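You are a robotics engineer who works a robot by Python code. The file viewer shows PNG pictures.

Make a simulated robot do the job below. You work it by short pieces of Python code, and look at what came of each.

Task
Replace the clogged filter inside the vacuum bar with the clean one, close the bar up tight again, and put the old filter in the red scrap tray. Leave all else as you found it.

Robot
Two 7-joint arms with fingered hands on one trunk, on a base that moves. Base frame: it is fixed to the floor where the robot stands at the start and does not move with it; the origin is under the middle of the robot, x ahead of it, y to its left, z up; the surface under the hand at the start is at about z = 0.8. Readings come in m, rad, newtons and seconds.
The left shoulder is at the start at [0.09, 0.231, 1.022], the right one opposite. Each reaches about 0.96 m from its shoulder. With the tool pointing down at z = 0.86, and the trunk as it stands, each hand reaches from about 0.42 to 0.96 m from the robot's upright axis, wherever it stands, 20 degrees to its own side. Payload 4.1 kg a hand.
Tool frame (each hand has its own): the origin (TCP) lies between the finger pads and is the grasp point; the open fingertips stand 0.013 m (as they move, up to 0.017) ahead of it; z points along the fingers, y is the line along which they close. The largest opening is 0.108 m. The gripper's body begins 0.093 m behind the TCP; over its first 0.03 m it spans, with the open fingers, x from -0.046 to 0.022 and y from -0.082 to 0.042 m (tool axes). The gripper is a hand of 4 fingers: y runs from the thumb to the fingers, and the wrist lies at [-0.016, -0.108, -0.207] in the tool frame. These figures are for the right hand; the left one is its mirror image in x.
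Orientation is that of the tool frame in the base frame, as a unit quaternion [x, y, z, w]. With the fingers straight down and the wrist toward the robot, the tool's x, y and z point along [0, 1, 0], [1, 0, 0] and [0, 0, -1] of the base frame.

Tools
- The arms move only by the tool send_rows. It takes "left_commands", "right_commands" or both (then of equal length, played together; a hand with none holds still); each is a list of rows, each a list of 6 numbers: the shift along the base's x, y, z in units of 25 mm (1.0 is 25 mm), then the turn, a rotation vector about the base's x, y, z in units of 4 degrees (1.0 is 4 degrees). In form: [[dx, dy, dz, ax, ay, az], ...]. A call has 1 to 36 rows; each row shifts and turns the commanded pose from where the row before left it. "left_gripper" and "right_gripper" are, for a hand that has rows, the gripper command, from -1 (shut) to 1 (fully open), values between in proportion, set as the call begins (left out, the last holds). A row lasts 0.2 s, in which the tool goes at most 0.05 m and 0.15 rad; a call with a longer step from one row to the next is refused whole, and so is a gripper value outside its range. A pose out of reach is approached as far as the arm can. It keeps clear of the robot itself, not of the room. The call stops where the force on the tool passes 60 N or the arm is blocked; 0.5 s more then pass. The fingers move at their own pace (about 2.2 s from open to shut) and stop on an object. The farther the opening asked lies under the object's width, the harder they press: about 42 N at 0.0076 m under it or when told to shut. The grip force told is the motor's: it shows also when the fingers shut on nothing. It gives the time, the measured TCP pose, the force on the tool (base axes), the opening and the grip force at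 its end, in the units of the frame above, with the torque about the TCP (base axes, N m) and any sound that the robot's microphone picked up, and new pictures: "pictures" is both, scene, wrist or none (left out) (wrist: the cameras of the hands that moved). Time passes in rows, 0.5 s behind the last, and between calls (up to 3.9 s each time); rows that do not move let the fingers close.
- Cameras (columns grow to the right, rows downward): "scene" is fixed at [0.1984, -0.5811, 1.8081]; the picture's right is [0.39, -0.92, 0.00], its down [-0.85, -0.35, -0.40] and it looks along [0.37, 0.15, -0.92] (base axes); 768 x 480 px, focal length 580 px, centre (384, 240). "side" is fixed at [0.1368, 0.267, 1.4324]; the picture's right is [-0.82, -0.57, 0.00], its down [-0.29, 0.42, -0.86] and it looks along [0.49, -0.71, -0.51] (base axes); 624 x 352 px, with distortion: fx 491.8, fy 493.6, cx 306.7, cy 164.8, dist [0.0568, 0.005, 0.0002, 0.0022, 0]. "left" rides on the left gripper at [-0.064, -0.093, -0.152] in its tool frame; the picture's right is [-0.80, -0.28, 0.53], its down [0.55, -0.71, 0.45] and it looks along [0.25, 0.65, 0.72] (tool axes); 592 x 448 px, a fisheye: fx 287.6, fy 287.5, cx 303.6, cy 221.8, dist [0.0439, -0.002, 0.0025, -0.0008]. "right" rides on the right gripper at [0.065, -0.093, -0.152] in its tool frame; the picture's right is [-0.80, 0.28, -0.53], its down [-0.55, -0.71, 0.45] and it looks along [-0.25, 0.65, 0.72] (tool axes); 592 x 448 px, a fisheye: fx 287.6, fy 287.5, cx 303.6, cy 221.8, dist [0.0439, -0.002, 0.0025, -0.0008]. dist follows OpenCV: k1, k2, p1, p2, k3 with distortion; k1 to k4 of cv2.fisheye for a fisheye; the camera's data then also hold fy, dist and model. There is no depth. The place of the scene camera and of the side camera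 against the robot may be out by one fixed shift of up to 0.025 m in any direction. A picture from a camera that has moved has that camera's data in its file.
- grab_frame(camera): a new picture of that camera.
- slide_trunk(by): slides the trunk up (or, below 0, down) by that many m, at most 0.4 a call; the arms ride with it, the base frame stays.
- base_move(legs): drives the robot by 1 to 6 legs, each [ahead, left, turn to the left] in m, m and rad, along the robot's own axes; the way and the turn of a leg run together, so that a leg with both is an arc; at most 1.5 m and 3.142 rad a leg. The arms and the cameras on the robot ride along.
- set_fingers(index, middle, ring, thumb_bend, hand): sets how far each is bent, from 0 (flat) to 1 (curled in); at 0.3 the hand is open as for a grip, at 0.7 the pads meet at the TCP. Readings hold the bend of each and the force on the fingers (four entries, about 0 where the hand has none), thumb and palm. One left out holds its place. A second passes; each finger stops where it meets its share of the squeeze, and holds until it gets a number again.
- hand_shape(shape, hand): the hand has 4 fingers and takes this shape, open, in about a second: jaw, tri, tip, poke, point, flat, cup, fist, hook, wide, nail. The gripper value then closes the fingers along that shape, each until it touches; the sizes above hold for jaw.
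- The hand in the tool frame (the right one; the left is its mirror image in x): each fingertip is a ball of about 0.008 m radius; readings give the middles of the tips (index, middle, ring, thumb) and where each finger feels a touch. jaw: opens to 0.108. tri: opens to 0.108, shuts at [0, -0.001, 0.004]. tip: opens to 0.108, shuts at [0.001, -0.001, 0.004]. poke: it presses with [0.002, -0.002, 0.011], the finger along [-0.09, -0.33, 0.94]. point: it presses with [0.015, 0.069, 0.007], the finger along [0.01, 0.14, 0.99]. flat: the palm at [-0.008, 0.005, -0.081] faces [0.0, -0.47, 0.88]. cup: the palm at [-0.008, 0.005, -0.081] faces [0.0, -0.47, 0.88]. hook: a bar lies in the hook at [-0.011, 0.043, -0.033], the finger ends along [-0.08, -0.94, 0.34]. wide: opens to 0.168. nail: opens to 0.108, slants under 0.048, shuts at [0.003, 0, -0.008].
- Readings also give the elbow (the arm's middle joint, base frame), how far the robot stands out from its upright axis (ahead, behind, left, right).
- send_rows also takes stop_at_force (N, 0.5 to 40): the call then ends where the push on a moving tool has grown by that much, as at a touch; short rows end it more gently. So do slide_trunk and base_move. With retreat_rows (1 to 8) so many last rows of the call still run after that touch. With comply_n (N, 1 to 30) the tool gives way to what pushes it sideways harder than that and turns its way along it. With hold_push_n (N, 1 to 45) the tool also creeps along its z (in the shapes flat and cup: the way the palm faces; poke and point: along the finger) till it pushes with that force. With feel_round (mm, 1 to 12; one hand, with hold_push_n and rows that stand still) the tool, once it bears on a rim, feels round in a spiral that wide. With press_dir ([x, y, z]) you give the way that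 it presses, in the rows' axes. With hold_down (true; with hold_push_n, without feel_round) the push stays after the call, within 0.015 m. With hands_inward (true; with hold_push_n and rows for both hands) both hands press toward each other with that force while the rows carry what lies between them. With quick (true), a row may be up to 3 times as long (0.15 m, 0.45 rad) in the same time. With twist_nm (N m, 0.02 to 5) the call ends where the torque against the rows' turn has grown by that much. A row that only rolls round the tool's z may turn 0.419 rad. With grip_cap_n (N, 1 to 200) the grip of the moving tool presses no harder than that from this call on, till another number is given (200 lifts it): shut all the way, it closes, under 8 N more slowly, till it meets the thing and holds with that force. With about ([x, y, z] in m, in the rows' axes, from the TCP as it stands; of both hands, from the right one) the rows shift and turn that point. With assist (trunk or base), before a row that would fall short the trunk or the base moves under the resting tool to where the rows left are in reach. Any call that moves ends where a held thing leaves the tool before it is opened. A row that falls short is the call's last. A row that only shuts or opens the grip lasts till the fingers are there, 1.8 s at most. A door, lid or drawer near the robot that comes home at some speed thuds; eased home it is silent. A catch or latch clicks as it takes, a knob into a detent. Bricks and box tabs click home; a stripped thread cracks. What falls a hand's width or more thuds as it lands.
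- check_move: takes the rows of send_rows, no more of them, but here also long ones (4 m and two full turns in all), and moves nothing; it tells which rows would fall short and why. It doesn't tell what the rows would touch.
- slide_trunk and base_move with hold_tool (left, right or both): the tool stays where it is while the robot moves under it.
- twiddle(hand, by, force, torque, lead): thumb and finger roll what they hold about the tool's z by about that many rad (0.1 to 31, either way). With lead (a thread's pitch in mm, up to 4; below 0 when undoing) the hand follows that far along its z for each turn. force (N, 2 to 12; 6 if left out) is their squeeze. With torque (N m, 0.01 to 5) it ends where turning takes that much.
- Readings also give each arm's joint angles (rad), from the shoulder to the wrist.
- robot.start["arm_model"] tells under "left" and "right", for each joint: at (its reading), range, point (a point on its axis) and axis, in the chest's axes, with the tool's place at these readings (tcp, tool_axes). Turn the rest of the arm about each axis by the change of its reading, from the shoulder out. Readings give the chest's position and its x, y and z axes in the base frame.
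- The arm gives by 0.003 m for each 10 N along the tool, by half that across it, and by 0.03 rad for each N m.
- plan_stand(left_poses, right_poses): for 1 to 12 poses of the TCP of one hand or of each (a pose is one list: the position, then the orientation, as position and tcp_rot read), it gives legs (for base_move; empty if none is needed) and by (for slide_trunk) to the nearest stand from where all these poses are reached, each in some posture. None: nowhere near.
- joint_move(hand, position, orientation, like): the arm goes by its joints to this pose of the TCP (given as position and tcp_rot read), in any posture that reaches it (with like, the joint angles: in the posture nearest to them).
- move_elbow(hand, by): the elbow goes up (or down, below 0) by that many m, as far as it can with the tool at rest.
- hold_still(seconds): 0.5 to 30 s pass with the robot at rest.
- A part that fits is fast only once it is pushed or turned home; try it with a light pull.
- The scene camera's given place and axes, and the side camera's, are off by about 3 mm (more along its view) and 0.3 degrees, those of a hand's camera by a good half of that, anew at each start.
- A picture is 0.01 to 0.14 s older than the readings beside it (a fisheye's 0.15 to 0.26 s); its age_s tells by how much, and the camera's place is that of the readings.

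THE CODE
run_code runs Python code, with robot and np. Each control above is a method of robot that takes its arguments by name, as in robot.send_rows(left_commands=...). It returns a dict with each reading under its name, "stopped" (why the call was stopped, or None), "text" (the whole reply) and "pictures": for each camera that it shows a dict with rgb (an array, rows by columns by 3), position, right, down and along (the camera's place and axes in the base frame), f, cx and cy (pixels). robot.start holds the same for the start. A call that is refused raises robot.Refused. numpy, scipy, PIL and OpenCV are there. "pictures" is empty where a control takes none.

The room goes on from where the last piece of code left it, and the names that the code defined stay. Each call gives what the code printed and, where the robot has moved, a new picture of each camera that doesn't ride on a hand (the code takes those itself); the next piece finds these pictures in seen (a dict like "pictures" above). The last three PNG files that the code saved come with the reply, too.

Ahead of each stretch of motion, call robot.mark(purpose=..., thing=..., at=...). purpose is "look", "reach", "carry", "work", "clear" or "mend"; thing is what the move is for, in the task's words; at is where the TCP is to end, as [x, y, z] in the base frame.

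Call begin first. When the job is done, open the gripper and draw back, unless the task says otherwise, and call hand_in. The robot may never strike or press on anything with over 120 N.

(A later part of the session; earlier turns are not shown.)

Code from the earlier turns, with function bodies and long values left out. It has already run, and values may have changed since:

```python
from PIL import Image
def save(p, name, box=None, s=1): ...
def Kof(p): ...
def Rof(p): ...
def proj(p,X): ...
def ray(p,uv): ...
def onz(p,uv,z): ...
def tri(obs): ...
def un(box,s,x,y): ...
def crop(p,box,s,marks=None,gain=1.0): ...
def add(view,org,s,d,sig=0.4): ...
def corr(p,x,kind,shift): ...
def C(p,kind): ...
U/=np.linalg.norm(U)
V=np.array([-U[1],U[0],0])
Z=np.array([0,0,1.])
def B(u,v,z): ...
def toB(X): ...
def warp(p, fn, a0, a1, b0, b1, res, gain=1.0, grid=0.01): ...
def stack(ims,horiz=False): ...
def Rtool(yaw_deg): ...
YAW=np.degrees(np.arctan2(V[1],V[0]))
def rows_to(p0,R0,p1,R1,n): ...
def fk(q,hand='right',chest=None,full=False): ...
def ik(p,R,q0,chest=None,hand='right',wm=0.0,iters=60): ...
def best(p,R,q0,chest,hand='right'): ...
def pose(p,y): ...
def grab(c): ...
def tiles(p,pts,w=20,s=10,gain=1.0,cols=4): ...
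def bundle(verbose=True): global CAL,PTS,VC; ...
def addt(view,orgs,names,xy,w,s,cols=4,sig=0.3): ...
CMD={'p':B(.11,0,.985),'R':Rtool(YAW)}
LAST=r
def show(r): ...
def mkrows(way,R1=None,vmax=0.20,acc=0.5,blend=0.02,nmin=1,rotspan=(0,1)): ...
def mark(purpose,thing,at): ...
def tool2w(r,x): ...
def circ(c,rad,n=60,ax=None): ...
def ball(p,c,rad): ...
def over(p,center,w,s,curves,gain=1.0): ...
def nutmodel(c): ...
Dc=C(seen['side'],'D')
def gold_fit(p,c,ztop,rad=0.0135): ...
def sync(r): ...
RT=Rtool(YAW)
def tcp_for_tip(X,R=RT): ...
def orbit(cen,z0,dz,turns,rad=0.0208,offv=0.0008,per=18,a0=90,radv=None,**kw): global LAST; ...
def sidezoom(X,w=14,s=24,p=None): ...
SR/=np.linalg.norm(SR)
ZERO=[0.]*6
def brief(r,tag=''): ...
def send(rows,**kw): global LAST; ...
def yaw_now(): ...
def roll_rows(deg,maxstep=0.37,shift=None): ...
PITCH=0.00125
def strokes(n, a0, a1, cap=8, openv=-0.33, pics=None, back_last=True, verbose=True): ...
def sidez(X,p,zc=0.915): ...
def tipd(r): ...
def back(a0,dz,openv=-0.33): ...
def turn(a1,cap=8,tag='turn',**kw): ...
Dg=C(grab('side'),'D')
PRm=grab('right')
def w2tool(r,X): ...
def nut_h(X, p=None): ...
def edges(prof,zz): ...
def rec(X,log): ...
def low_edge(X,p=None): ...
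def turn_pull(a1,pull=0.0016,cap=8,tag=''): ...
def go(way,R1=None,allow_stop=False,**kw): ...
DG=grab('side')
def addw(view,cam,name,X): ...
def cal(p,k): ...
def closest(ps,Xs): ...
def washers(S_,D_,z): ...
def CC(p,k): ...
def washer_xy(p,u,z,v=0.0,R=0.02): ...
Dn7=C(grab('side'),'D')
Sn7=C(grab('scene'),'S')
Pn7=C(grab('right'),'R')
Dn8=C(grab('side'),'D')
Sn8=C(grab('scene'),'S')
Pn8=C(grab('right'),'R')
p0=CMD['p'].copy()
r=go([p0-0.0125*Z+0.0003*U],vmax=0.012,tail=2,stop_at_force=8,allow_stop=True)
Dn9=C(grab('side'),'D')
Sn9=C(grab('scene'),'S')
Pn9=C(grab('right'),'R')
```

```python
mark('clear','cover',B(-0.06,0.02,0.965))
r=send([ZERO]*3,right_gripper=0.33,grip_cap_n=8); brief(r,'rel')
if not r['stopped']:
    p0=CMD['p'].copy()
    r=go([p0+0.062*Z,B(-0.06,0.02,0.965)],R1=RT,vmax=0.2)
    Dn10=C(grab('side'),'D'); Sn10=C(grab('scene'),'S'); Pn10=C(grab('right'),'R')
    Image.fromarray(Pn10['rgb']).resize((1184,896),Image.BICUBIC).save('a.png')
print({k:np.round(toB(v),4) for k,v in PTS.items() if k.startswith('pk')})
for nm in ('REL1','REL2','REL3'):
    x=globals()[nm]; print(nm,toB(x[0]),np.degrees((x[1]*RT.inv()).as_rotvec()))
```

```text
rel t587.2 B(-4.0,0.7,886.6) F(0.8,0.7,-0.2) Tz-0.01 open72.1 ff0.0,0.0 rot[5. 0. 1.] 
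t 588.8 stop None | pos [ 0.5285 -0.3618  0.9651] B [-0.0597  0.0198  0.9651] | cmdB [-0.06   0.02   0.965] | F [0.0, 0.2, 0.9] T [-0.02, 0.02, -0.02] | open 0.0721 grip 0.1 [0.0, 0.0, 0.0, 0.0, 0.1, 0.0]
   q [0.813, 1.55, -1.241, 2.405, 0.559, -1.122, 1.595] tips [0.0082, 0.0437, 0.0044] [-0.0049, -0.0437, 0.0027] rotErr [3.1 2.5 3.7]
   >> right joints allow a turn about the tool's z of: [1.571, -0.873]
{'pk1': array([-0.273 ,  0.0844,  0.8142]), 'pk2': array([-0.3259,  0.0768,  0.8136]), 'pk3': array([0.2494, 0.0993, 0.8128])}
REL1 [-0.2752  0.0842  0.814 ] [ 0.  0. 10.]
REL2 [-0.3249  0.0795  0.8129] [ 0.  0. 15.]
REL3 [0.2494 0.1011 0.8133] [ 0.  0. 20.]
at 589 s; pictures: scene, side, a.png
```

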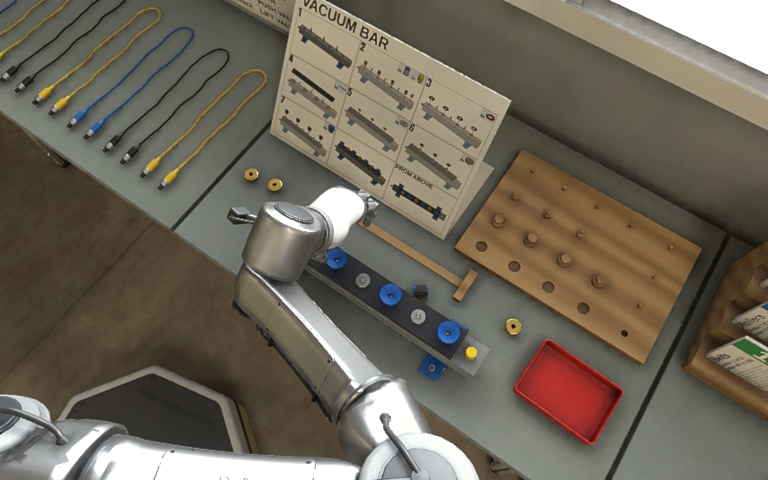

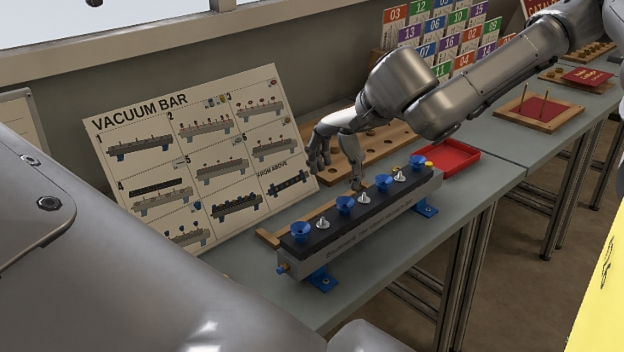

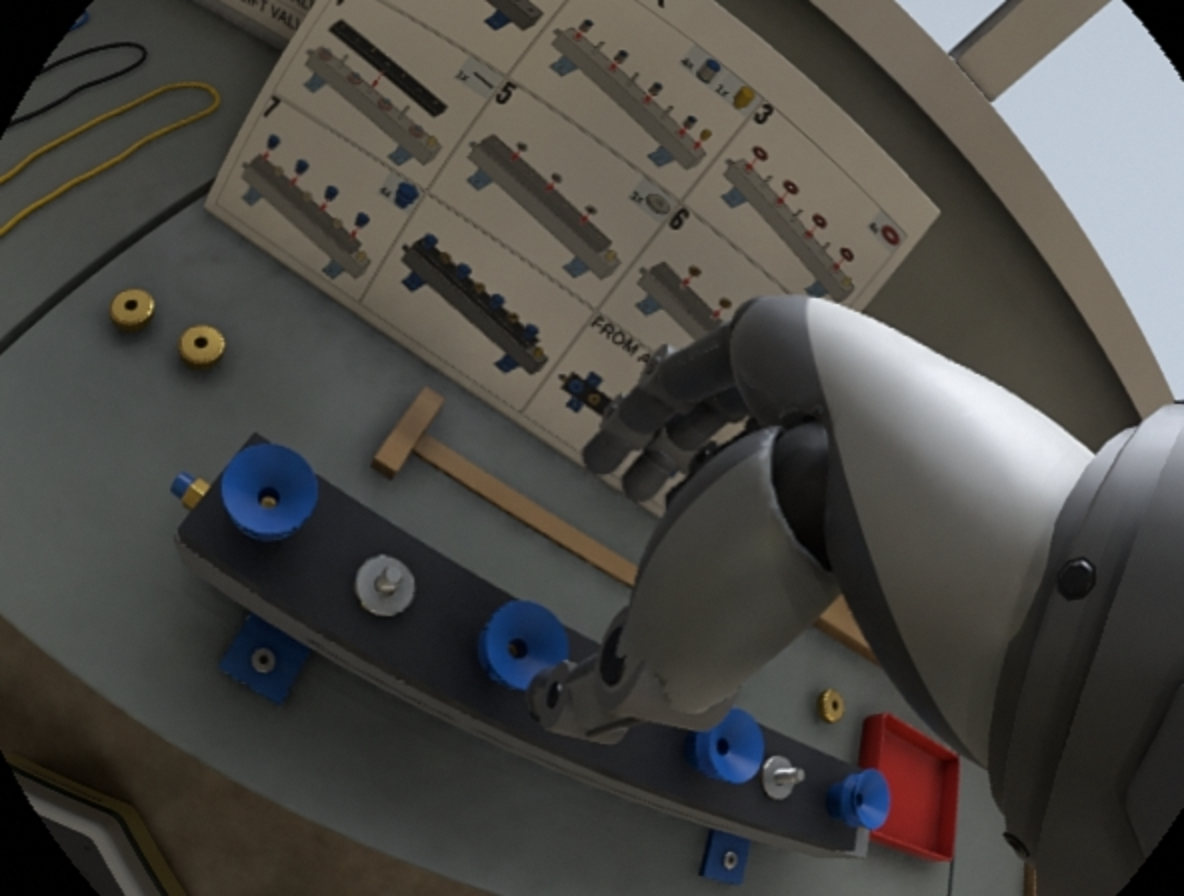

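```python
mark('reach','thumb nut',B(-0.3255,0.078,0.813))
r=robot.hand_shape(shape='tip',hand='right'); brief(r,'tip')
r=go([B(-0.25,0.06,0.955),B(-0.3255,0.078,0.90),B(-0.3255,0.078,0.845)],R1=Rtool(YAW+15),grip=-0.25,vmax=0.22,blend=0.03,rotspan=(0,0.8))
Pa=C(grab('right'),'R'); Sa=C(grab('scene'),'S')
ims=[warp(p,lambda a,b:B(a,b,0.8145),-0.3255-0.025,-0.3255+0.025,0.078-0.025,0.078+0.025,0.0001,grid=0.005,gain=1.3) for p in (Pa,Sn10,Pn10)]
stack(ims,True).save('a.png')
crop(Pa,(200,180,400,380),4,gain=1.4).save('b.png')
```

```text
tip t589.7 B(-59.4,19.9,964.8) F(0.4,0.3,0.1) Tz-0.02 open104.3 ff0.0,0.1 rot[3. 3. 1.] 
t 592.6 stop None | pos [ 0.639  -0.1107  0.8447] B [-0.3279  0.0773  0.8447] | cmdB [-0.3255  0.078   0.845 ] | F [0.0, -0.4, -0.5] T [0.02, 0.0, -0.06] | open 0.0399 grip 0.1 [0.1, 0.0, 0.1, 0.0, 0.0, 0.1]
   q [0.983, 0.785, -1.415, 1.915, 0.429, -1.215, 1.518] tips [0.0001, 0.0279, 0.0044] [-0.0021, -0.0285, 0.0022] rotErr [ 1.4  1.5 -1.7]
   >> right joints allow a turn about the tool's z of: [1.745, -1.047]
at 593 s; pictures: scene, side, a.png, b.png
```

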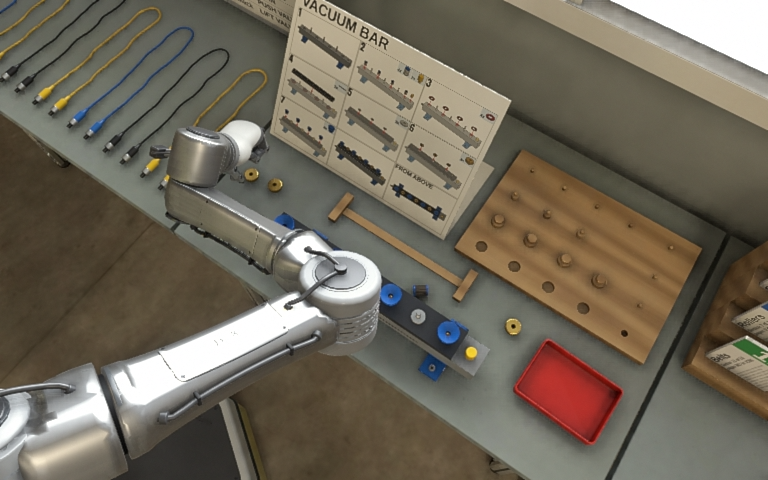

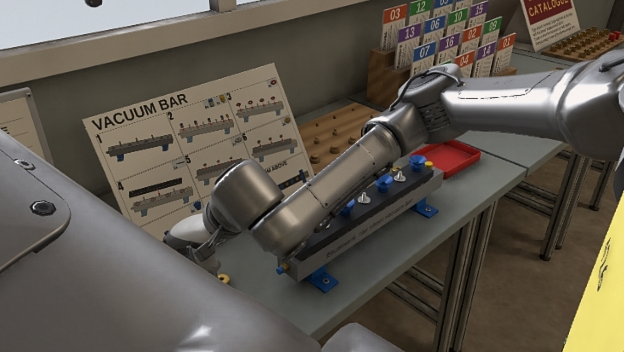

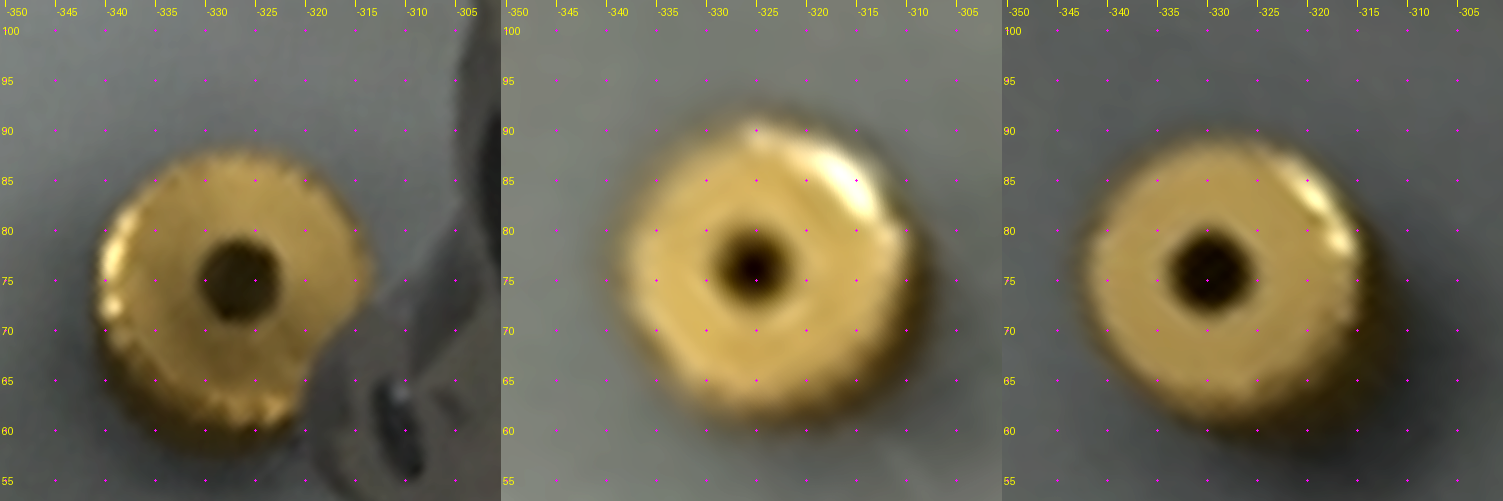

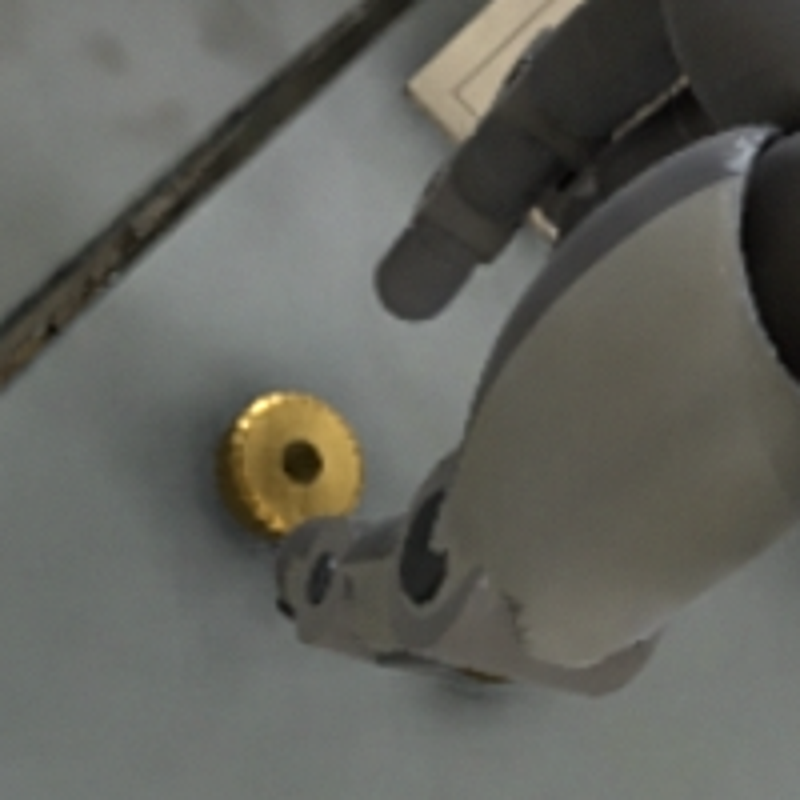

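```python
r=go([B(-0.3250,0.0765,0.826),B(-0.3250,0.0765,0.8135)],vmax=0.05,blend=0.003,stop_at_force=4,allow_stop=True)
Pa2=C(grab('right'),'R')
def toolwarp(p,r,zt,w=0.03,res=0.0001,gain=1.4):
    return warp(p,lambda a,b:tool2w(r,np.array([-a,b,zt])),-w,w,-w,w,res,grid=0.005,gain=gain)
stack([toolwarp(Pa2,r,0.0),crop(Pa2,(240,220,370,350),5,gain=1.5)],True).save('a.png')
```

```text
t 594.5 stop None | pos [ 0.637  -0.1128  0.8135] B [-0.3255  0.0758  0.8135] | cmdB [-0.325   0.0765  0.8135] | F [-0.8, -0.9, -1.3] T [0.04, 0.0, 0.02] | open 0.0399 grip 0.1 [0.0, 0.1, 0.1, 0.0, 0.0, 0.0]
   q [0.932, 0.757, -1.428, 1.855, 0.372, -1.173, 1.522] tips [0.0001, 0.0279, 0.0044] [-0.0021, -0.0285, 0.0022] rotErr [ 1.4  1.5 -1.7]
   >> right joints allow a turn about the tool's z of: [1.92, -1.047]
Traceback (most recent call last):
  File "code95", line 5, in <module>
    stack([toolwarp(Pa2,r,0.0),crop(Pa2,(240,220,370,350),5,gain=1.5)],True).save('a.png')
           ~~~~~~~~^^^^^^^^^^^
  File "code95", line 4, in toolwarp
    return warp(p,lambda a,b:tool2w(r,np.array([-a,b,zt])),-w,w,-w,w,res,grid=0.005,gain=gain)
  File "code6", line 11, in warp
    X=fn(A.ravel()[:,None],Bb.ravel()[:,None]); uv=proj(p,X).astype(np.float32)
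  File "code95", line 4, in <lambda>
    return warp(p,lambda a,b:tool2w(r,np.array([-a,b,zt])),-w,w,-w,w,res,grid=0.005,gain=gain)
                                      ~~~~~~~~^^^^^^^^^^^
ValueError: setting an array element with a sequence. The requested array has an inhomogeneous shape after 1 dimensions. The detected shape was (3,) + inhomogeneous part.
at 594 s; pictures: scene, side
```

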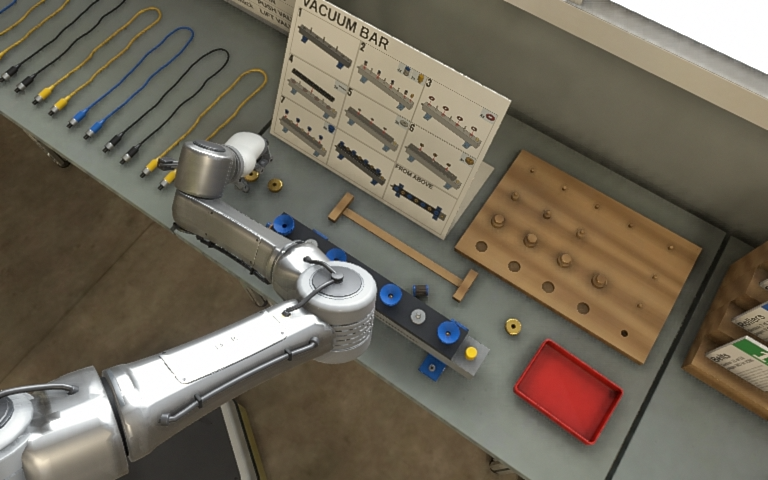

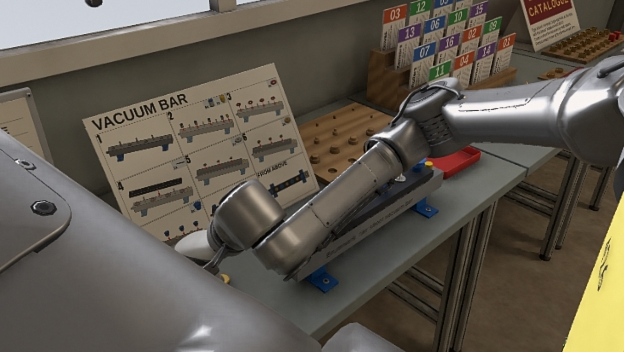

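```python
def toolwarp(p,r,zt,w=0.03,res=0.0001,gain=1.4):
    o=tool2w(r,np.array([0,0,zt])); ex=tool2w(r,np.array([1,0,zt]))-o; ey=tool2w(r,np.array([0,1,zt]))-o
    return warp(p,lambda a,b:o-a*ex+b*ey,-w,w,-w,w,res,grid=0.005,gain=gain)
stack([toolwarp(Pa2,r,0.0),crop(Pa2,(240,220,370,350),5,gain=1.5)],True).save('a.png')
```

```text
at 594 s; pictures: a.png
```

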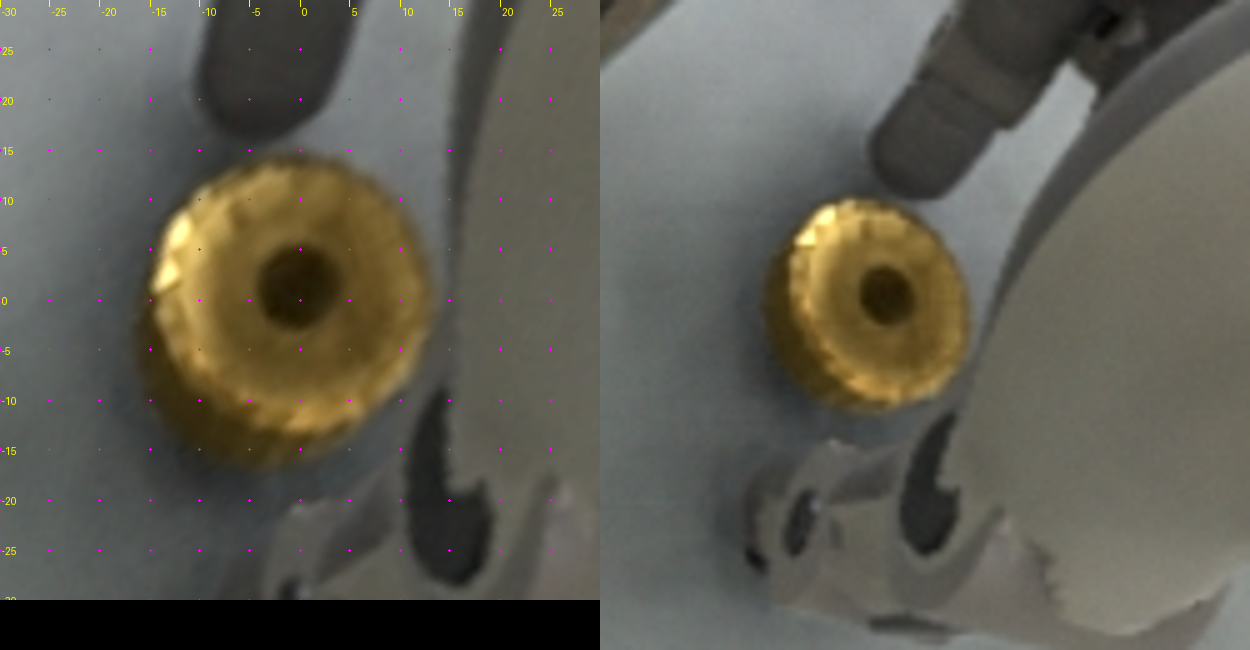

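```python
r=send([ZERO]*2,right_gripper=-1,grip_cap_n=8); brief(r,'grip'); print(tipd(r))
Pa3=C(grab('right'),'R')
stack([toolwarp(Pa3,r,0.0),crop(Pa3,(240,220,370,350),5,gain=1.5),crop(PRm,(240,220,370,350),5,gain=1.5)],True).save('a.png')
print([l for l in r['text'].split('\n') if 'touch' in l])
```

```text
grip t596.4 B(-325.8,76.2,813.6) F(-0.5,-0.3,0.9) Tz0.01 open23.8 ff7.2,7.3 rot[ 1.  1. -2.] 
0.0379555002601731
['right_touch: [[0.0005, 0.015, 0.0045], -, -, [0.0, -0.012, 0.0031]]']
at 596 s; pictures: scene, side, a.png
```

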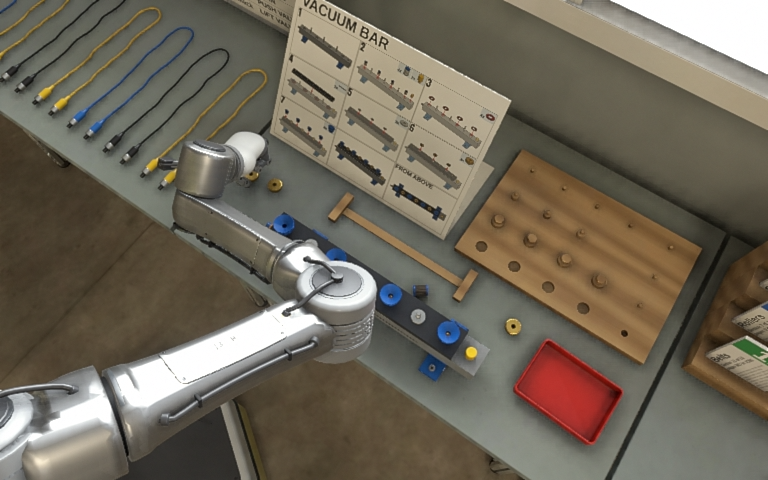

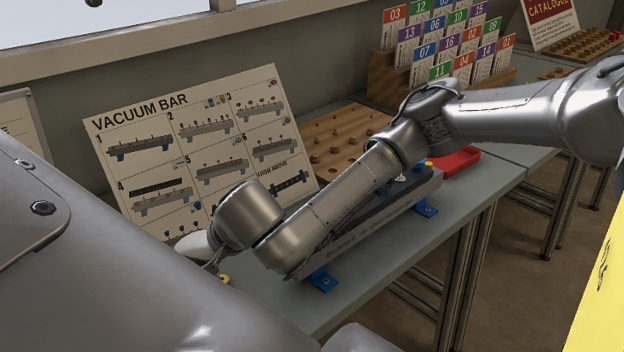

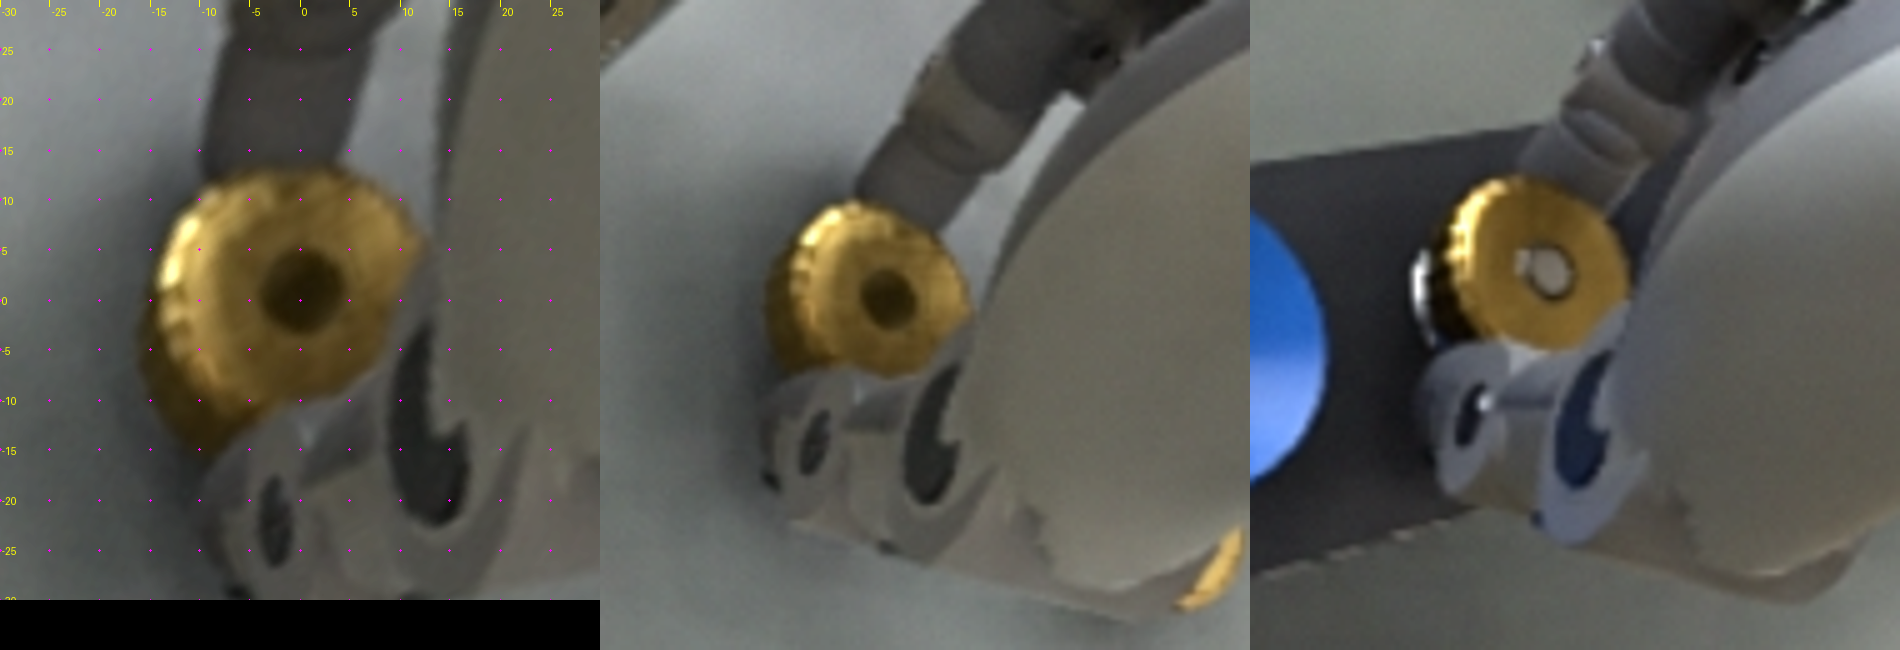

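```python
mark('carry','thumb nut',B(0.0015,0.0,0.911))
p0=CMD['p'].copy()
r=go([p0+0.09*Z,B(-0.24,0.055,0.953),B(0.0015,0.0002,0.953),B(0.0015,0.0002,0.928)],R1=Rtool(YAW+50),vmax=0.2,acc=0.4,blend=0.025,rotspan=(0.15,0.9),tail=1)
brief(r,'hover')
Pa4=C(grab('right'),'R'); Da4=C(grab('side'),'D'); Sa4=C(grab('scene'),'S')
stack([toolwarp(Pa4,r,0.0),warp(Da4,lambda a,b:B(0,0,0)+a*SR+b*Z,-0.03,0.03,0.88,0.94,0.0001,gain=1.4,grid=0.005),warp(Pa4,lambda a,b:B(a,b,0.8945),-0.03,0.03,-0.03,0.03,0.0001,grid=0.005,gain=1.3)],True).save('a.png')
```

```text
t 600.5 stop None | pos [ 0.4966 -0.4176  0.9297] B [ 0.0014 -0.0001  0.9297] | cmdB [0.0015 0.0002 0.928 ] | F [-0.2, 0.0, -0.9] T [-0.03, -0.05, -0.02] | open 0.0248 grip 7.8 [6.9, 0.1, 0.0, 0.0, 6.9, 0.0]
   q [0.935, 1.749, -1.489, 2.224, 1.258, -0.337, 0.183] tips [0.0004, 0.0198, 0.0039] [-0.0012, -0.0193, 0.0031] rotErr [-0.9  2.7 -0.6]
   >> right_touch: [[-0.0008, 0.0156, 0.0042], -, -, [0.0004, -0.012, 0.0027]]
   >> right joints allow a turn about the tool's z of: [0.0, 0.0]
hover t600.5 B(1.4,-0.1,929.7) F(0.0,-0.2,-0.9) Tz-0.02 open24.8 ff6.9,6.9 rot[-1.  3. -1.]
at 600 s; pictures: scene, side, a.png
```

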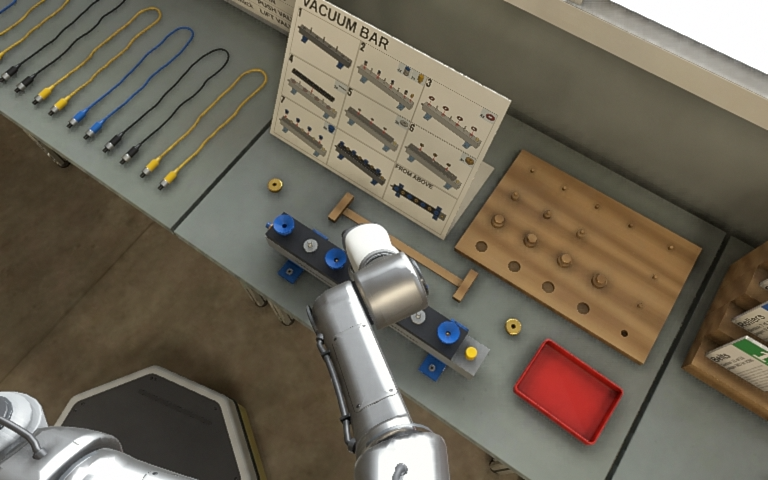

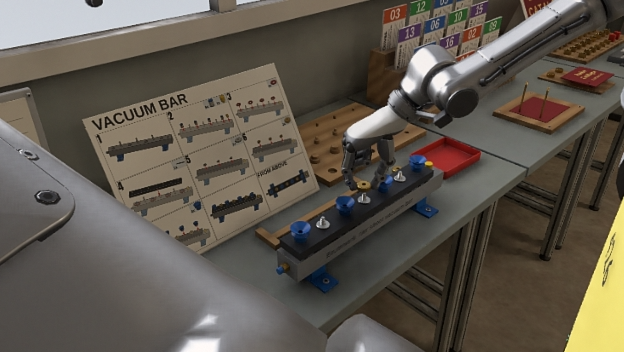

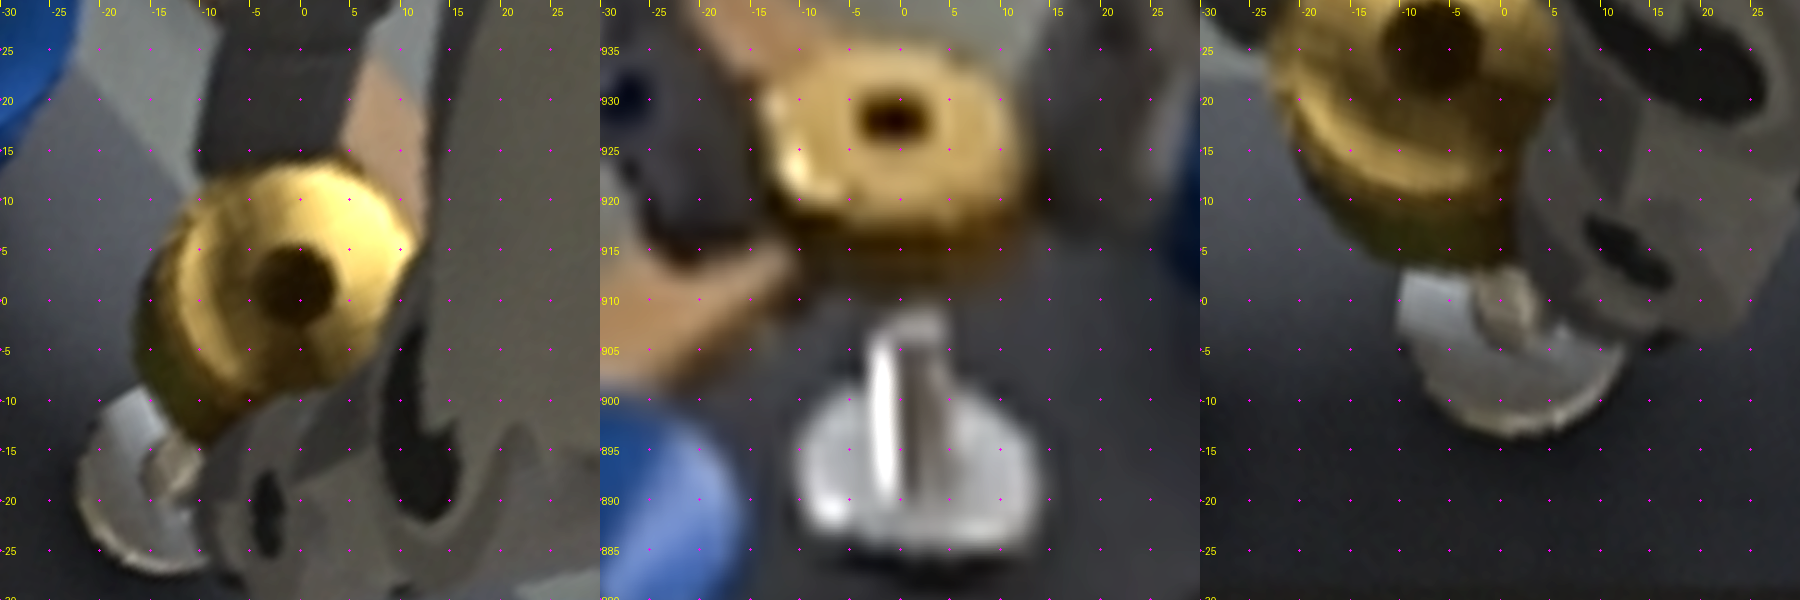

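```python
p0=CMD['p'].copy()
sh=0.0013*U-0.0013*V
r=go([p0+sh-0.004*Z,p0+sh-0.0185*Z],vmax=0.015,blend=0.001,tail=1,stop_at_force=2.5,allow_stop=True)
brief(r,'down')
Pa5=C(grab('right'),'R'); Da5=C(grab('side'),'D')
def sidenut(p,u,gain=1.4): return warp(p,lambda a,b:B(u,0,0)+a*SR+b*Z,-0.03,0.03,0.875,0.935,0.0001,gain=gain,grid=0.005)
stack([toolwarp(Pa5,r,0.0),sidenut(Da5,0),sidenut(Dc,0)],True).save('a.png')
```

```text
t 602.8 stop stopped in row 9 (right hand): the force on the tool changed by as much as was asked; the commanded pose now lies on the row's line, as far along as the tool got | pos [ 0.4951 -0.4174  0.9149] B [ 0.0015 -0.0016  0.9149] | cmdB [ 0.0015 -0.0016  0.9149] | F [1.1, -0.5, -1.8] T [0.0, -0.02, -0.03] | open 0.0244 grip 8.1 [7.6, 0.1, 0.0, 0.1, 6.1, 0.0]
   q [0.894, 1.731, -1.491, 2.21, 1.187, -0.309, 0.225] tips [0.0004, 0.0198, 0.0039] [-0.0013, -0.0184, 0.0024] rotErr [-0.9  2.7 -0.6]
   >> right_touch: [[0.0, 0.0144, 0.0041], -, -, [-0.0012, -0.0122, 0.0035]]
   >> right joints allow a turn about the tool's z of: [0.0, 0.0]
   >> stopped in row 9 (right hand): the force on the tool changed by as much as was asked; the commanded pose now lies on the row's line, as far along as the tool got
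down t602.8 B(1.5,-1.6,914.9) F(0.3,1.2,-1.8) Tz-0.03 open24.4 ff7.6,6.1 rot[-1.  3. -1.] stopped in row 9 (right hand): the force on the tool changed by as much as was asked; the commanded pose now lies on the row's line, as far along as the tool got stopped in row 9 (right hand): the force on the tool changed by as much as was asked; the commanded pose now lies on the row's line, as far along as the tool got
at 603 s; pictures: scene, side, a.png
```

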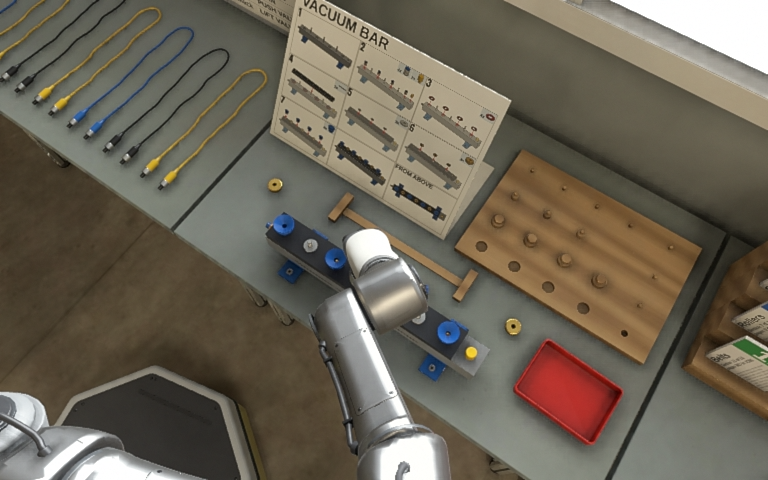

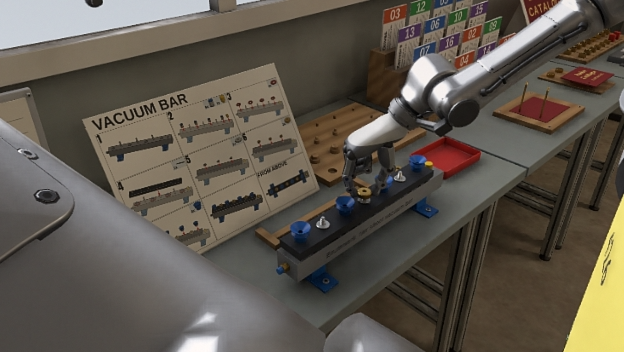

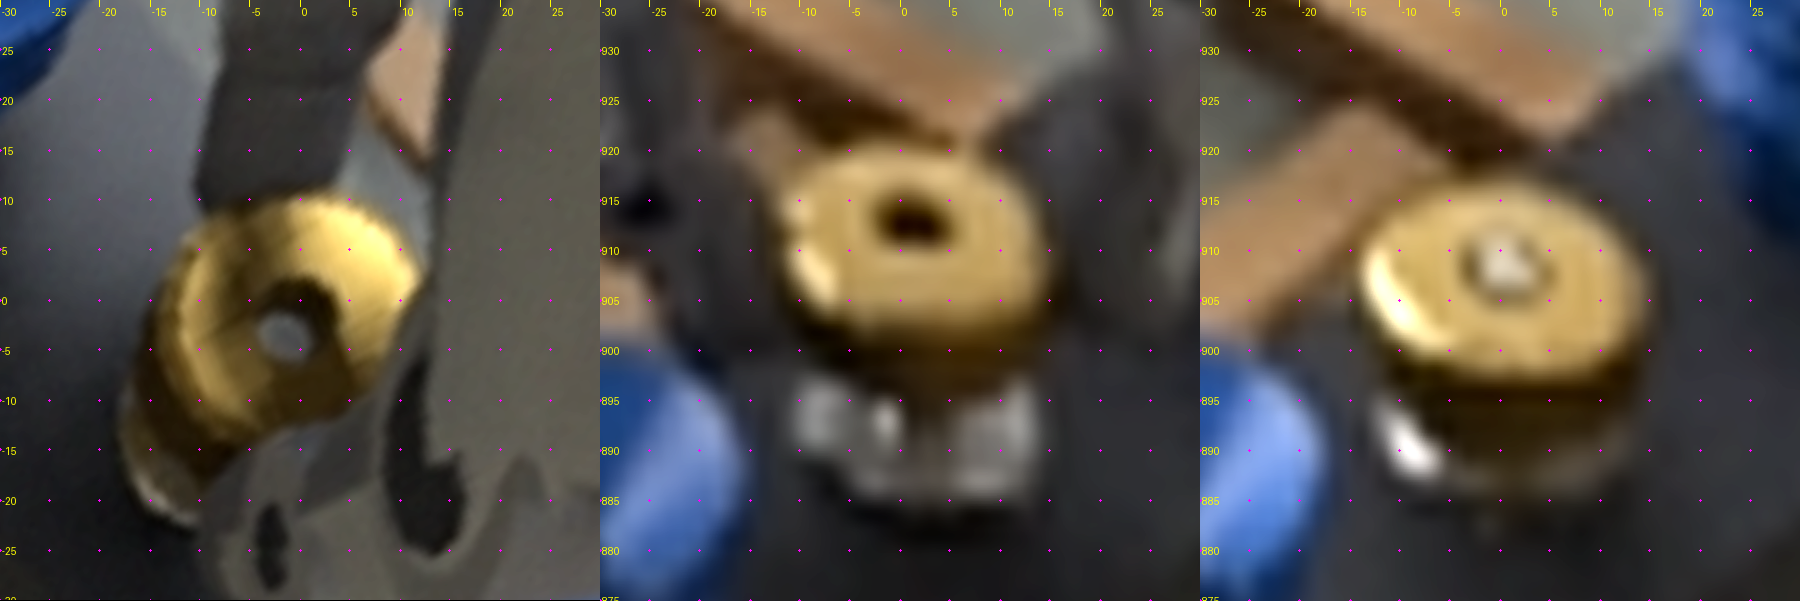

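```python
def tcp_from_pic(p):
    # TCP pose from raw camera data
    Rc=np.array([p['right'],p['down'],p['along']]).T
    return Rc,np.array(p['position'])
raw=grab('right')
r_=LAST if isinstance(LAST,dict) else None
print(type(LAST), list(LAST.keys())[:30] if isinstance(LAST,dict) else None)
for tag,p in (('hover',Pa4),('now',Pa5),('again',C(raw,'R'))):
    print(tag,np.round(toB(np.array(p['position']))*1000,1),np.round(p['along'],4))
stack([crop(Pa4,(240,220,370,350),5,gain=1.5),crop(Pa5,(240,220,370,350),5,gain=1.5),crop(C(raw,'R'),(240,220,370,350),5,gain=1.5)],True).save('a.png')
print(r['text'])
```

```text
<class 'dict'> ['stopped', 'text', 't', 'left_position', 'left_tcp_rot', 'left_force', 'left_wrist_torque', 'left_opening', 'left_finger_force', 'left_shape', 'left_bend', 'left_finger forces', 'left_fingertips', 'left_joint angles', 'left_elbow', 'right_position', 'right_tcp_rot', 'right_force', 'right_wrist_torque', 'right_opening', 'right_finger_force', 'right_shape', 'right_bend', 'right_finger forces', 'right_fingertips', 'right_touch', 'right_joint angles', 'right_elbow', "right joints allow a turn about the tool's z of", 'trunk travel left (down, up)']
hover [  29.  -106.2 1080.1] [ 0.6626  0.2044 -0.7206]
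now [  31.7 -109.6 1066.3] [ 0.6609  0.2036 -0.7223]
again [  31.7 -109.6 1066.3] [ 0.6609  0.2036 -0.7223]
t: 602.8
left_position: [0.6747, -0.0289, 1.3191]
left_tcp_rot: [0.707, 0.707, 0.0, -0.001]
left_force: [-0.3, -0.7, 0.0]
left_wrist_torque: [0.01, 0.01, 0.0]
left_opening: 0.1078
left_finger_force: 0.0
left_shape: jaw
left_bend: [0.3, 0.3, 0.3, 0.3]
left_finger forces: [0.0, 0.1, 0.0, 0.1, 0.1, 0.1]
left_fingertips: [[-0.0094, 0.0609, 0.0043], [0.0105, 0.062, 0.0041], [0.0277, 0.0618, -0.0006], [0.0069, -0.0615, 0.0021]]
left_joint angles: [1.943, 0.639, -1.173, 1.208, -1.775, 1.566, -2.161]
left_elbow: [0.4292, 0.2796, 1.4438]
right_position: [0.4951, -0.4174, 0.9149]
right_tcp_rot: [0.436, 0.9, -0.001, -0.001]
right_force: [1.1, -0.5, -1.8]
right_wrist_torque: [0.0, -0.02, -0.03]
right_opening: 0.0244
right_finger_force: 8.1
right_shape: tip
right_bend: [0.61, 1.0, 1.0, 0.62]
right_finger forces: [7.6, 0.1, 0.0, 0.1, 6.1, 0.0]
right_fingertips: [[0.0004, 0.0198, 0.0039], [-0.0087, -0.0029, -0.0633], [-0.027, -0.0036, -0.0709], [-0.0013, -0.0184, 0.0024]]
right_touch: [[0.0, 0.0144, 0.0041], -, -, [-0.0012, -0.0122, 0.0035]]
right_joint angles: [0.894, 1.731, -1.491, 2.21, 1.187, -0.309, 0.225]
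right_elbow: [0.1555, -0.6115, 1.313]
right joints allow a turn about the tool's z of: [0.0, 0.0]
trunk travel left (down, up): [-0.75, 0.19]
robot x, y, heading: [-0.0011, 0.0036, -0.003]
stands out: [0.756, 0.289, 0.354, 0.692]
chest position: [0.0059, -0.0024, 1.2434]
chest axes: [[1.0, 0.0001, -0.0042], [0.0, 1.0, 0.0021], [0.0042, -0.0021, 1.0]]
stopped in row 9 (right hand): the force on the tool changed by as much as was asked; the commanded pose now lies on the row's line, as far along as the tool got
at 603 s; pictures: a.png
```

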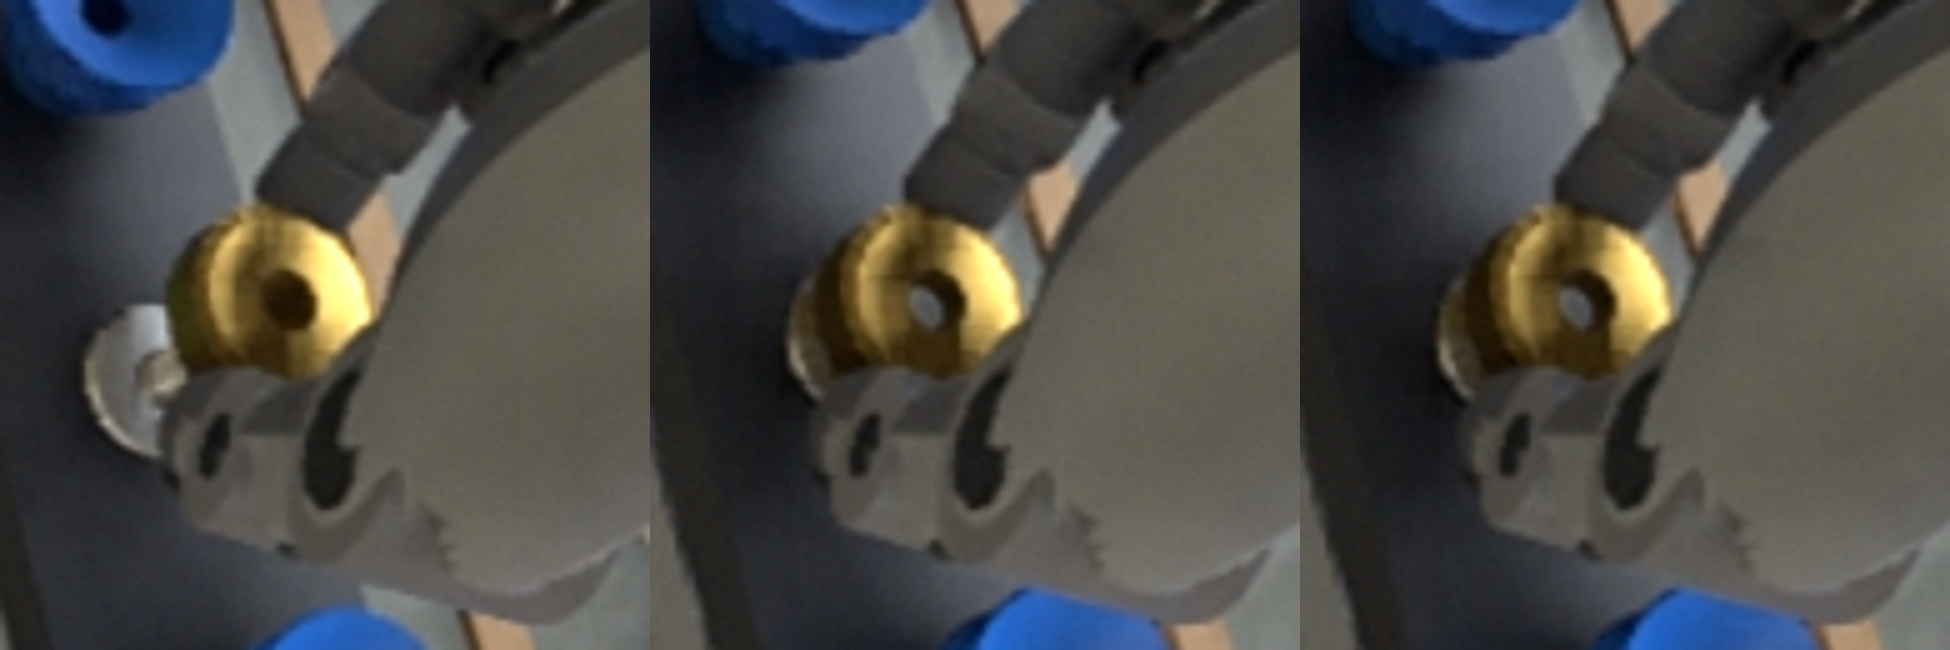

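```python
import dis,io,contextlib
def dump(f):
    s=io.StringIO()
    with contextlib.redirect_stdout(s): dis.dis(f)
    out=[]
    for l in s.getvalue().split('\n'):
        if '(' in l and ('LOAD' in l or 'STORE' in l or 'BINARY' in l or 'COMPARE' in l): out.append(l[l.index('(')+1:].rstrip(')').replace(' + NULL',''))
    print(f.__name__,' | '.join(out)); print()
for f in (turn,back,roll_rows,send,sync,low_edge): dump(f)
print(PITCH, ZERO)
print(low_edge(B(0,0,0),Da5)[1],low_edge(B(0,0,0),C(Dg,'D') if np.allclose(Dg['position'],[0.1368,0.267,1.4324]) else Dg)[1])
```

```text
turn send | ZERO | roll_rows | a1 | yaw_now | - | + | -1.0 | cap | ('right_gripper', 'grip_cap_n' | kw | r | brief | r, tag | ' td' | tipd | r | 1000 | * | '.1f' | + | np | linalg | norm|self | r | 'right_force' | 12 | bool(> | 0.035 | tipd | r | bool(< | 0.043 | bool(< | r | 'stopped' | 'twist_nm' | kw | RuntimeError | 'check' | r

back send | ZERO | roll_rows | a0 | yaw_now | - | 0 | 0 | dz | ('shift', | + | openv | ('right_gripper', | r | r | 'stopped' | np | linalg | norm|self | r | 'right_force' | 6 | bool(> | brief | r | 'ABORT back' | RuntimeError | r

roll_rows np | radians|self | deg | a | max | 3 | int | np | ceil|self | abs | a | 1.4 | * | maxstep | / | n | np | linspace|self | 0 | 1 | n | 1 | + | t | 0.2 | t | * | 0.8 | t | * | t | * | 3 | 2 | t | * | - | * | + | s | np | diff|self | s | d | d | 0.0 | 0.0 | 0.0 | 0.0 | 0.0 | float | a, d | * | np | radians|self | 4 | / | rows | d | shift | abs | rows | -1 | 5 | np | radians|self | 4 | * | 0.145 | bool(> | rows | append|self | list | ZERO | np | array|self | shift | 0.025 | / | x | x | float | x | x | rows | -1 | None | 3 | rows | d | x

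send robot | send_rows | ( | 'right_commands' | rows | kw | r, r | LAST | rows | row | CMD | 'p' | np | array|self | row | None | 3 | 0.025 | * | + | CMD | 'p' | Rot | from_rotvec|self | np | array|self | row | 3 | None | np | radians|self | 4 | * | CMD | 'R' | * | CMD | 'R' | r | 'stopped' | sync | r | r

sync np | array|self | r | 'right_position' | CMD | 'p' | Rot | from_quat|self | r | 'right_tcp_rot' | CMD | 'R'

low_edge nut_h | X, p | p, prof | zz, zz | 0.912 | < | m | np | percentile|self | prof, zz | 0.9 | > | zz | 0.922 | < | & | 85 | hi, prof | zz | 0.8965 | < | min|self | lo | 0.5 | hi, lo | + | * | th | np | where|self | prof, th | > | m | & | 0 | idx, p | zz, idx | -1 | 1000 | *

0.00125 [0.0, 0.0, 0.0, 0.0, 0.0, 0.0]
901.6 897.8000000000001
at 603 s; pictures: none, as the robot has not moved
```

```python
CMD['p']=B(0.0028,-0.0011,0.9149); CMD['R']=Rtool(YAW+50)
mark('work','thumb nut',B(0.001,0.0,0.906))
rows=roll_rows(-100,maxstep=0.3,shift=-0.002*U+0.0002*V)
print(len(rows))
r=send(rows,hold_push_n=2.5,twist_nm=0.15)
brief(r,'s1'); print(r['text'].split('\n')[-2:])
Da6=C(grab('side'),'D'); Pa6=C(grab('right'),'R')
print(low_edge(B(0,0,0),Da6)[1])
stack([crop(Pa6,(240,220,370,350),5,gain=1.5),sidenut(Da6,0),sidenut(Da5,0)],True).save('a.png')
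```

```text
9
s1 t605.1 B(0.7,-0.6,913.4) F(0.9,3.4,1.8) Tz0.05 open24.6 ff9.8,6.8 rot[ 6. -7.  1.] 
['chest position: [0.0044, -0.0024, 1.2436]', 'chest axes: [[1.0, -0.0002, -0.0044], [0.0002, 1.0, 0.0017], [0.0044, -0.0017, 1.0]]']
898.4000000000001
at 605 s; pictures: scene, side, a.png
```

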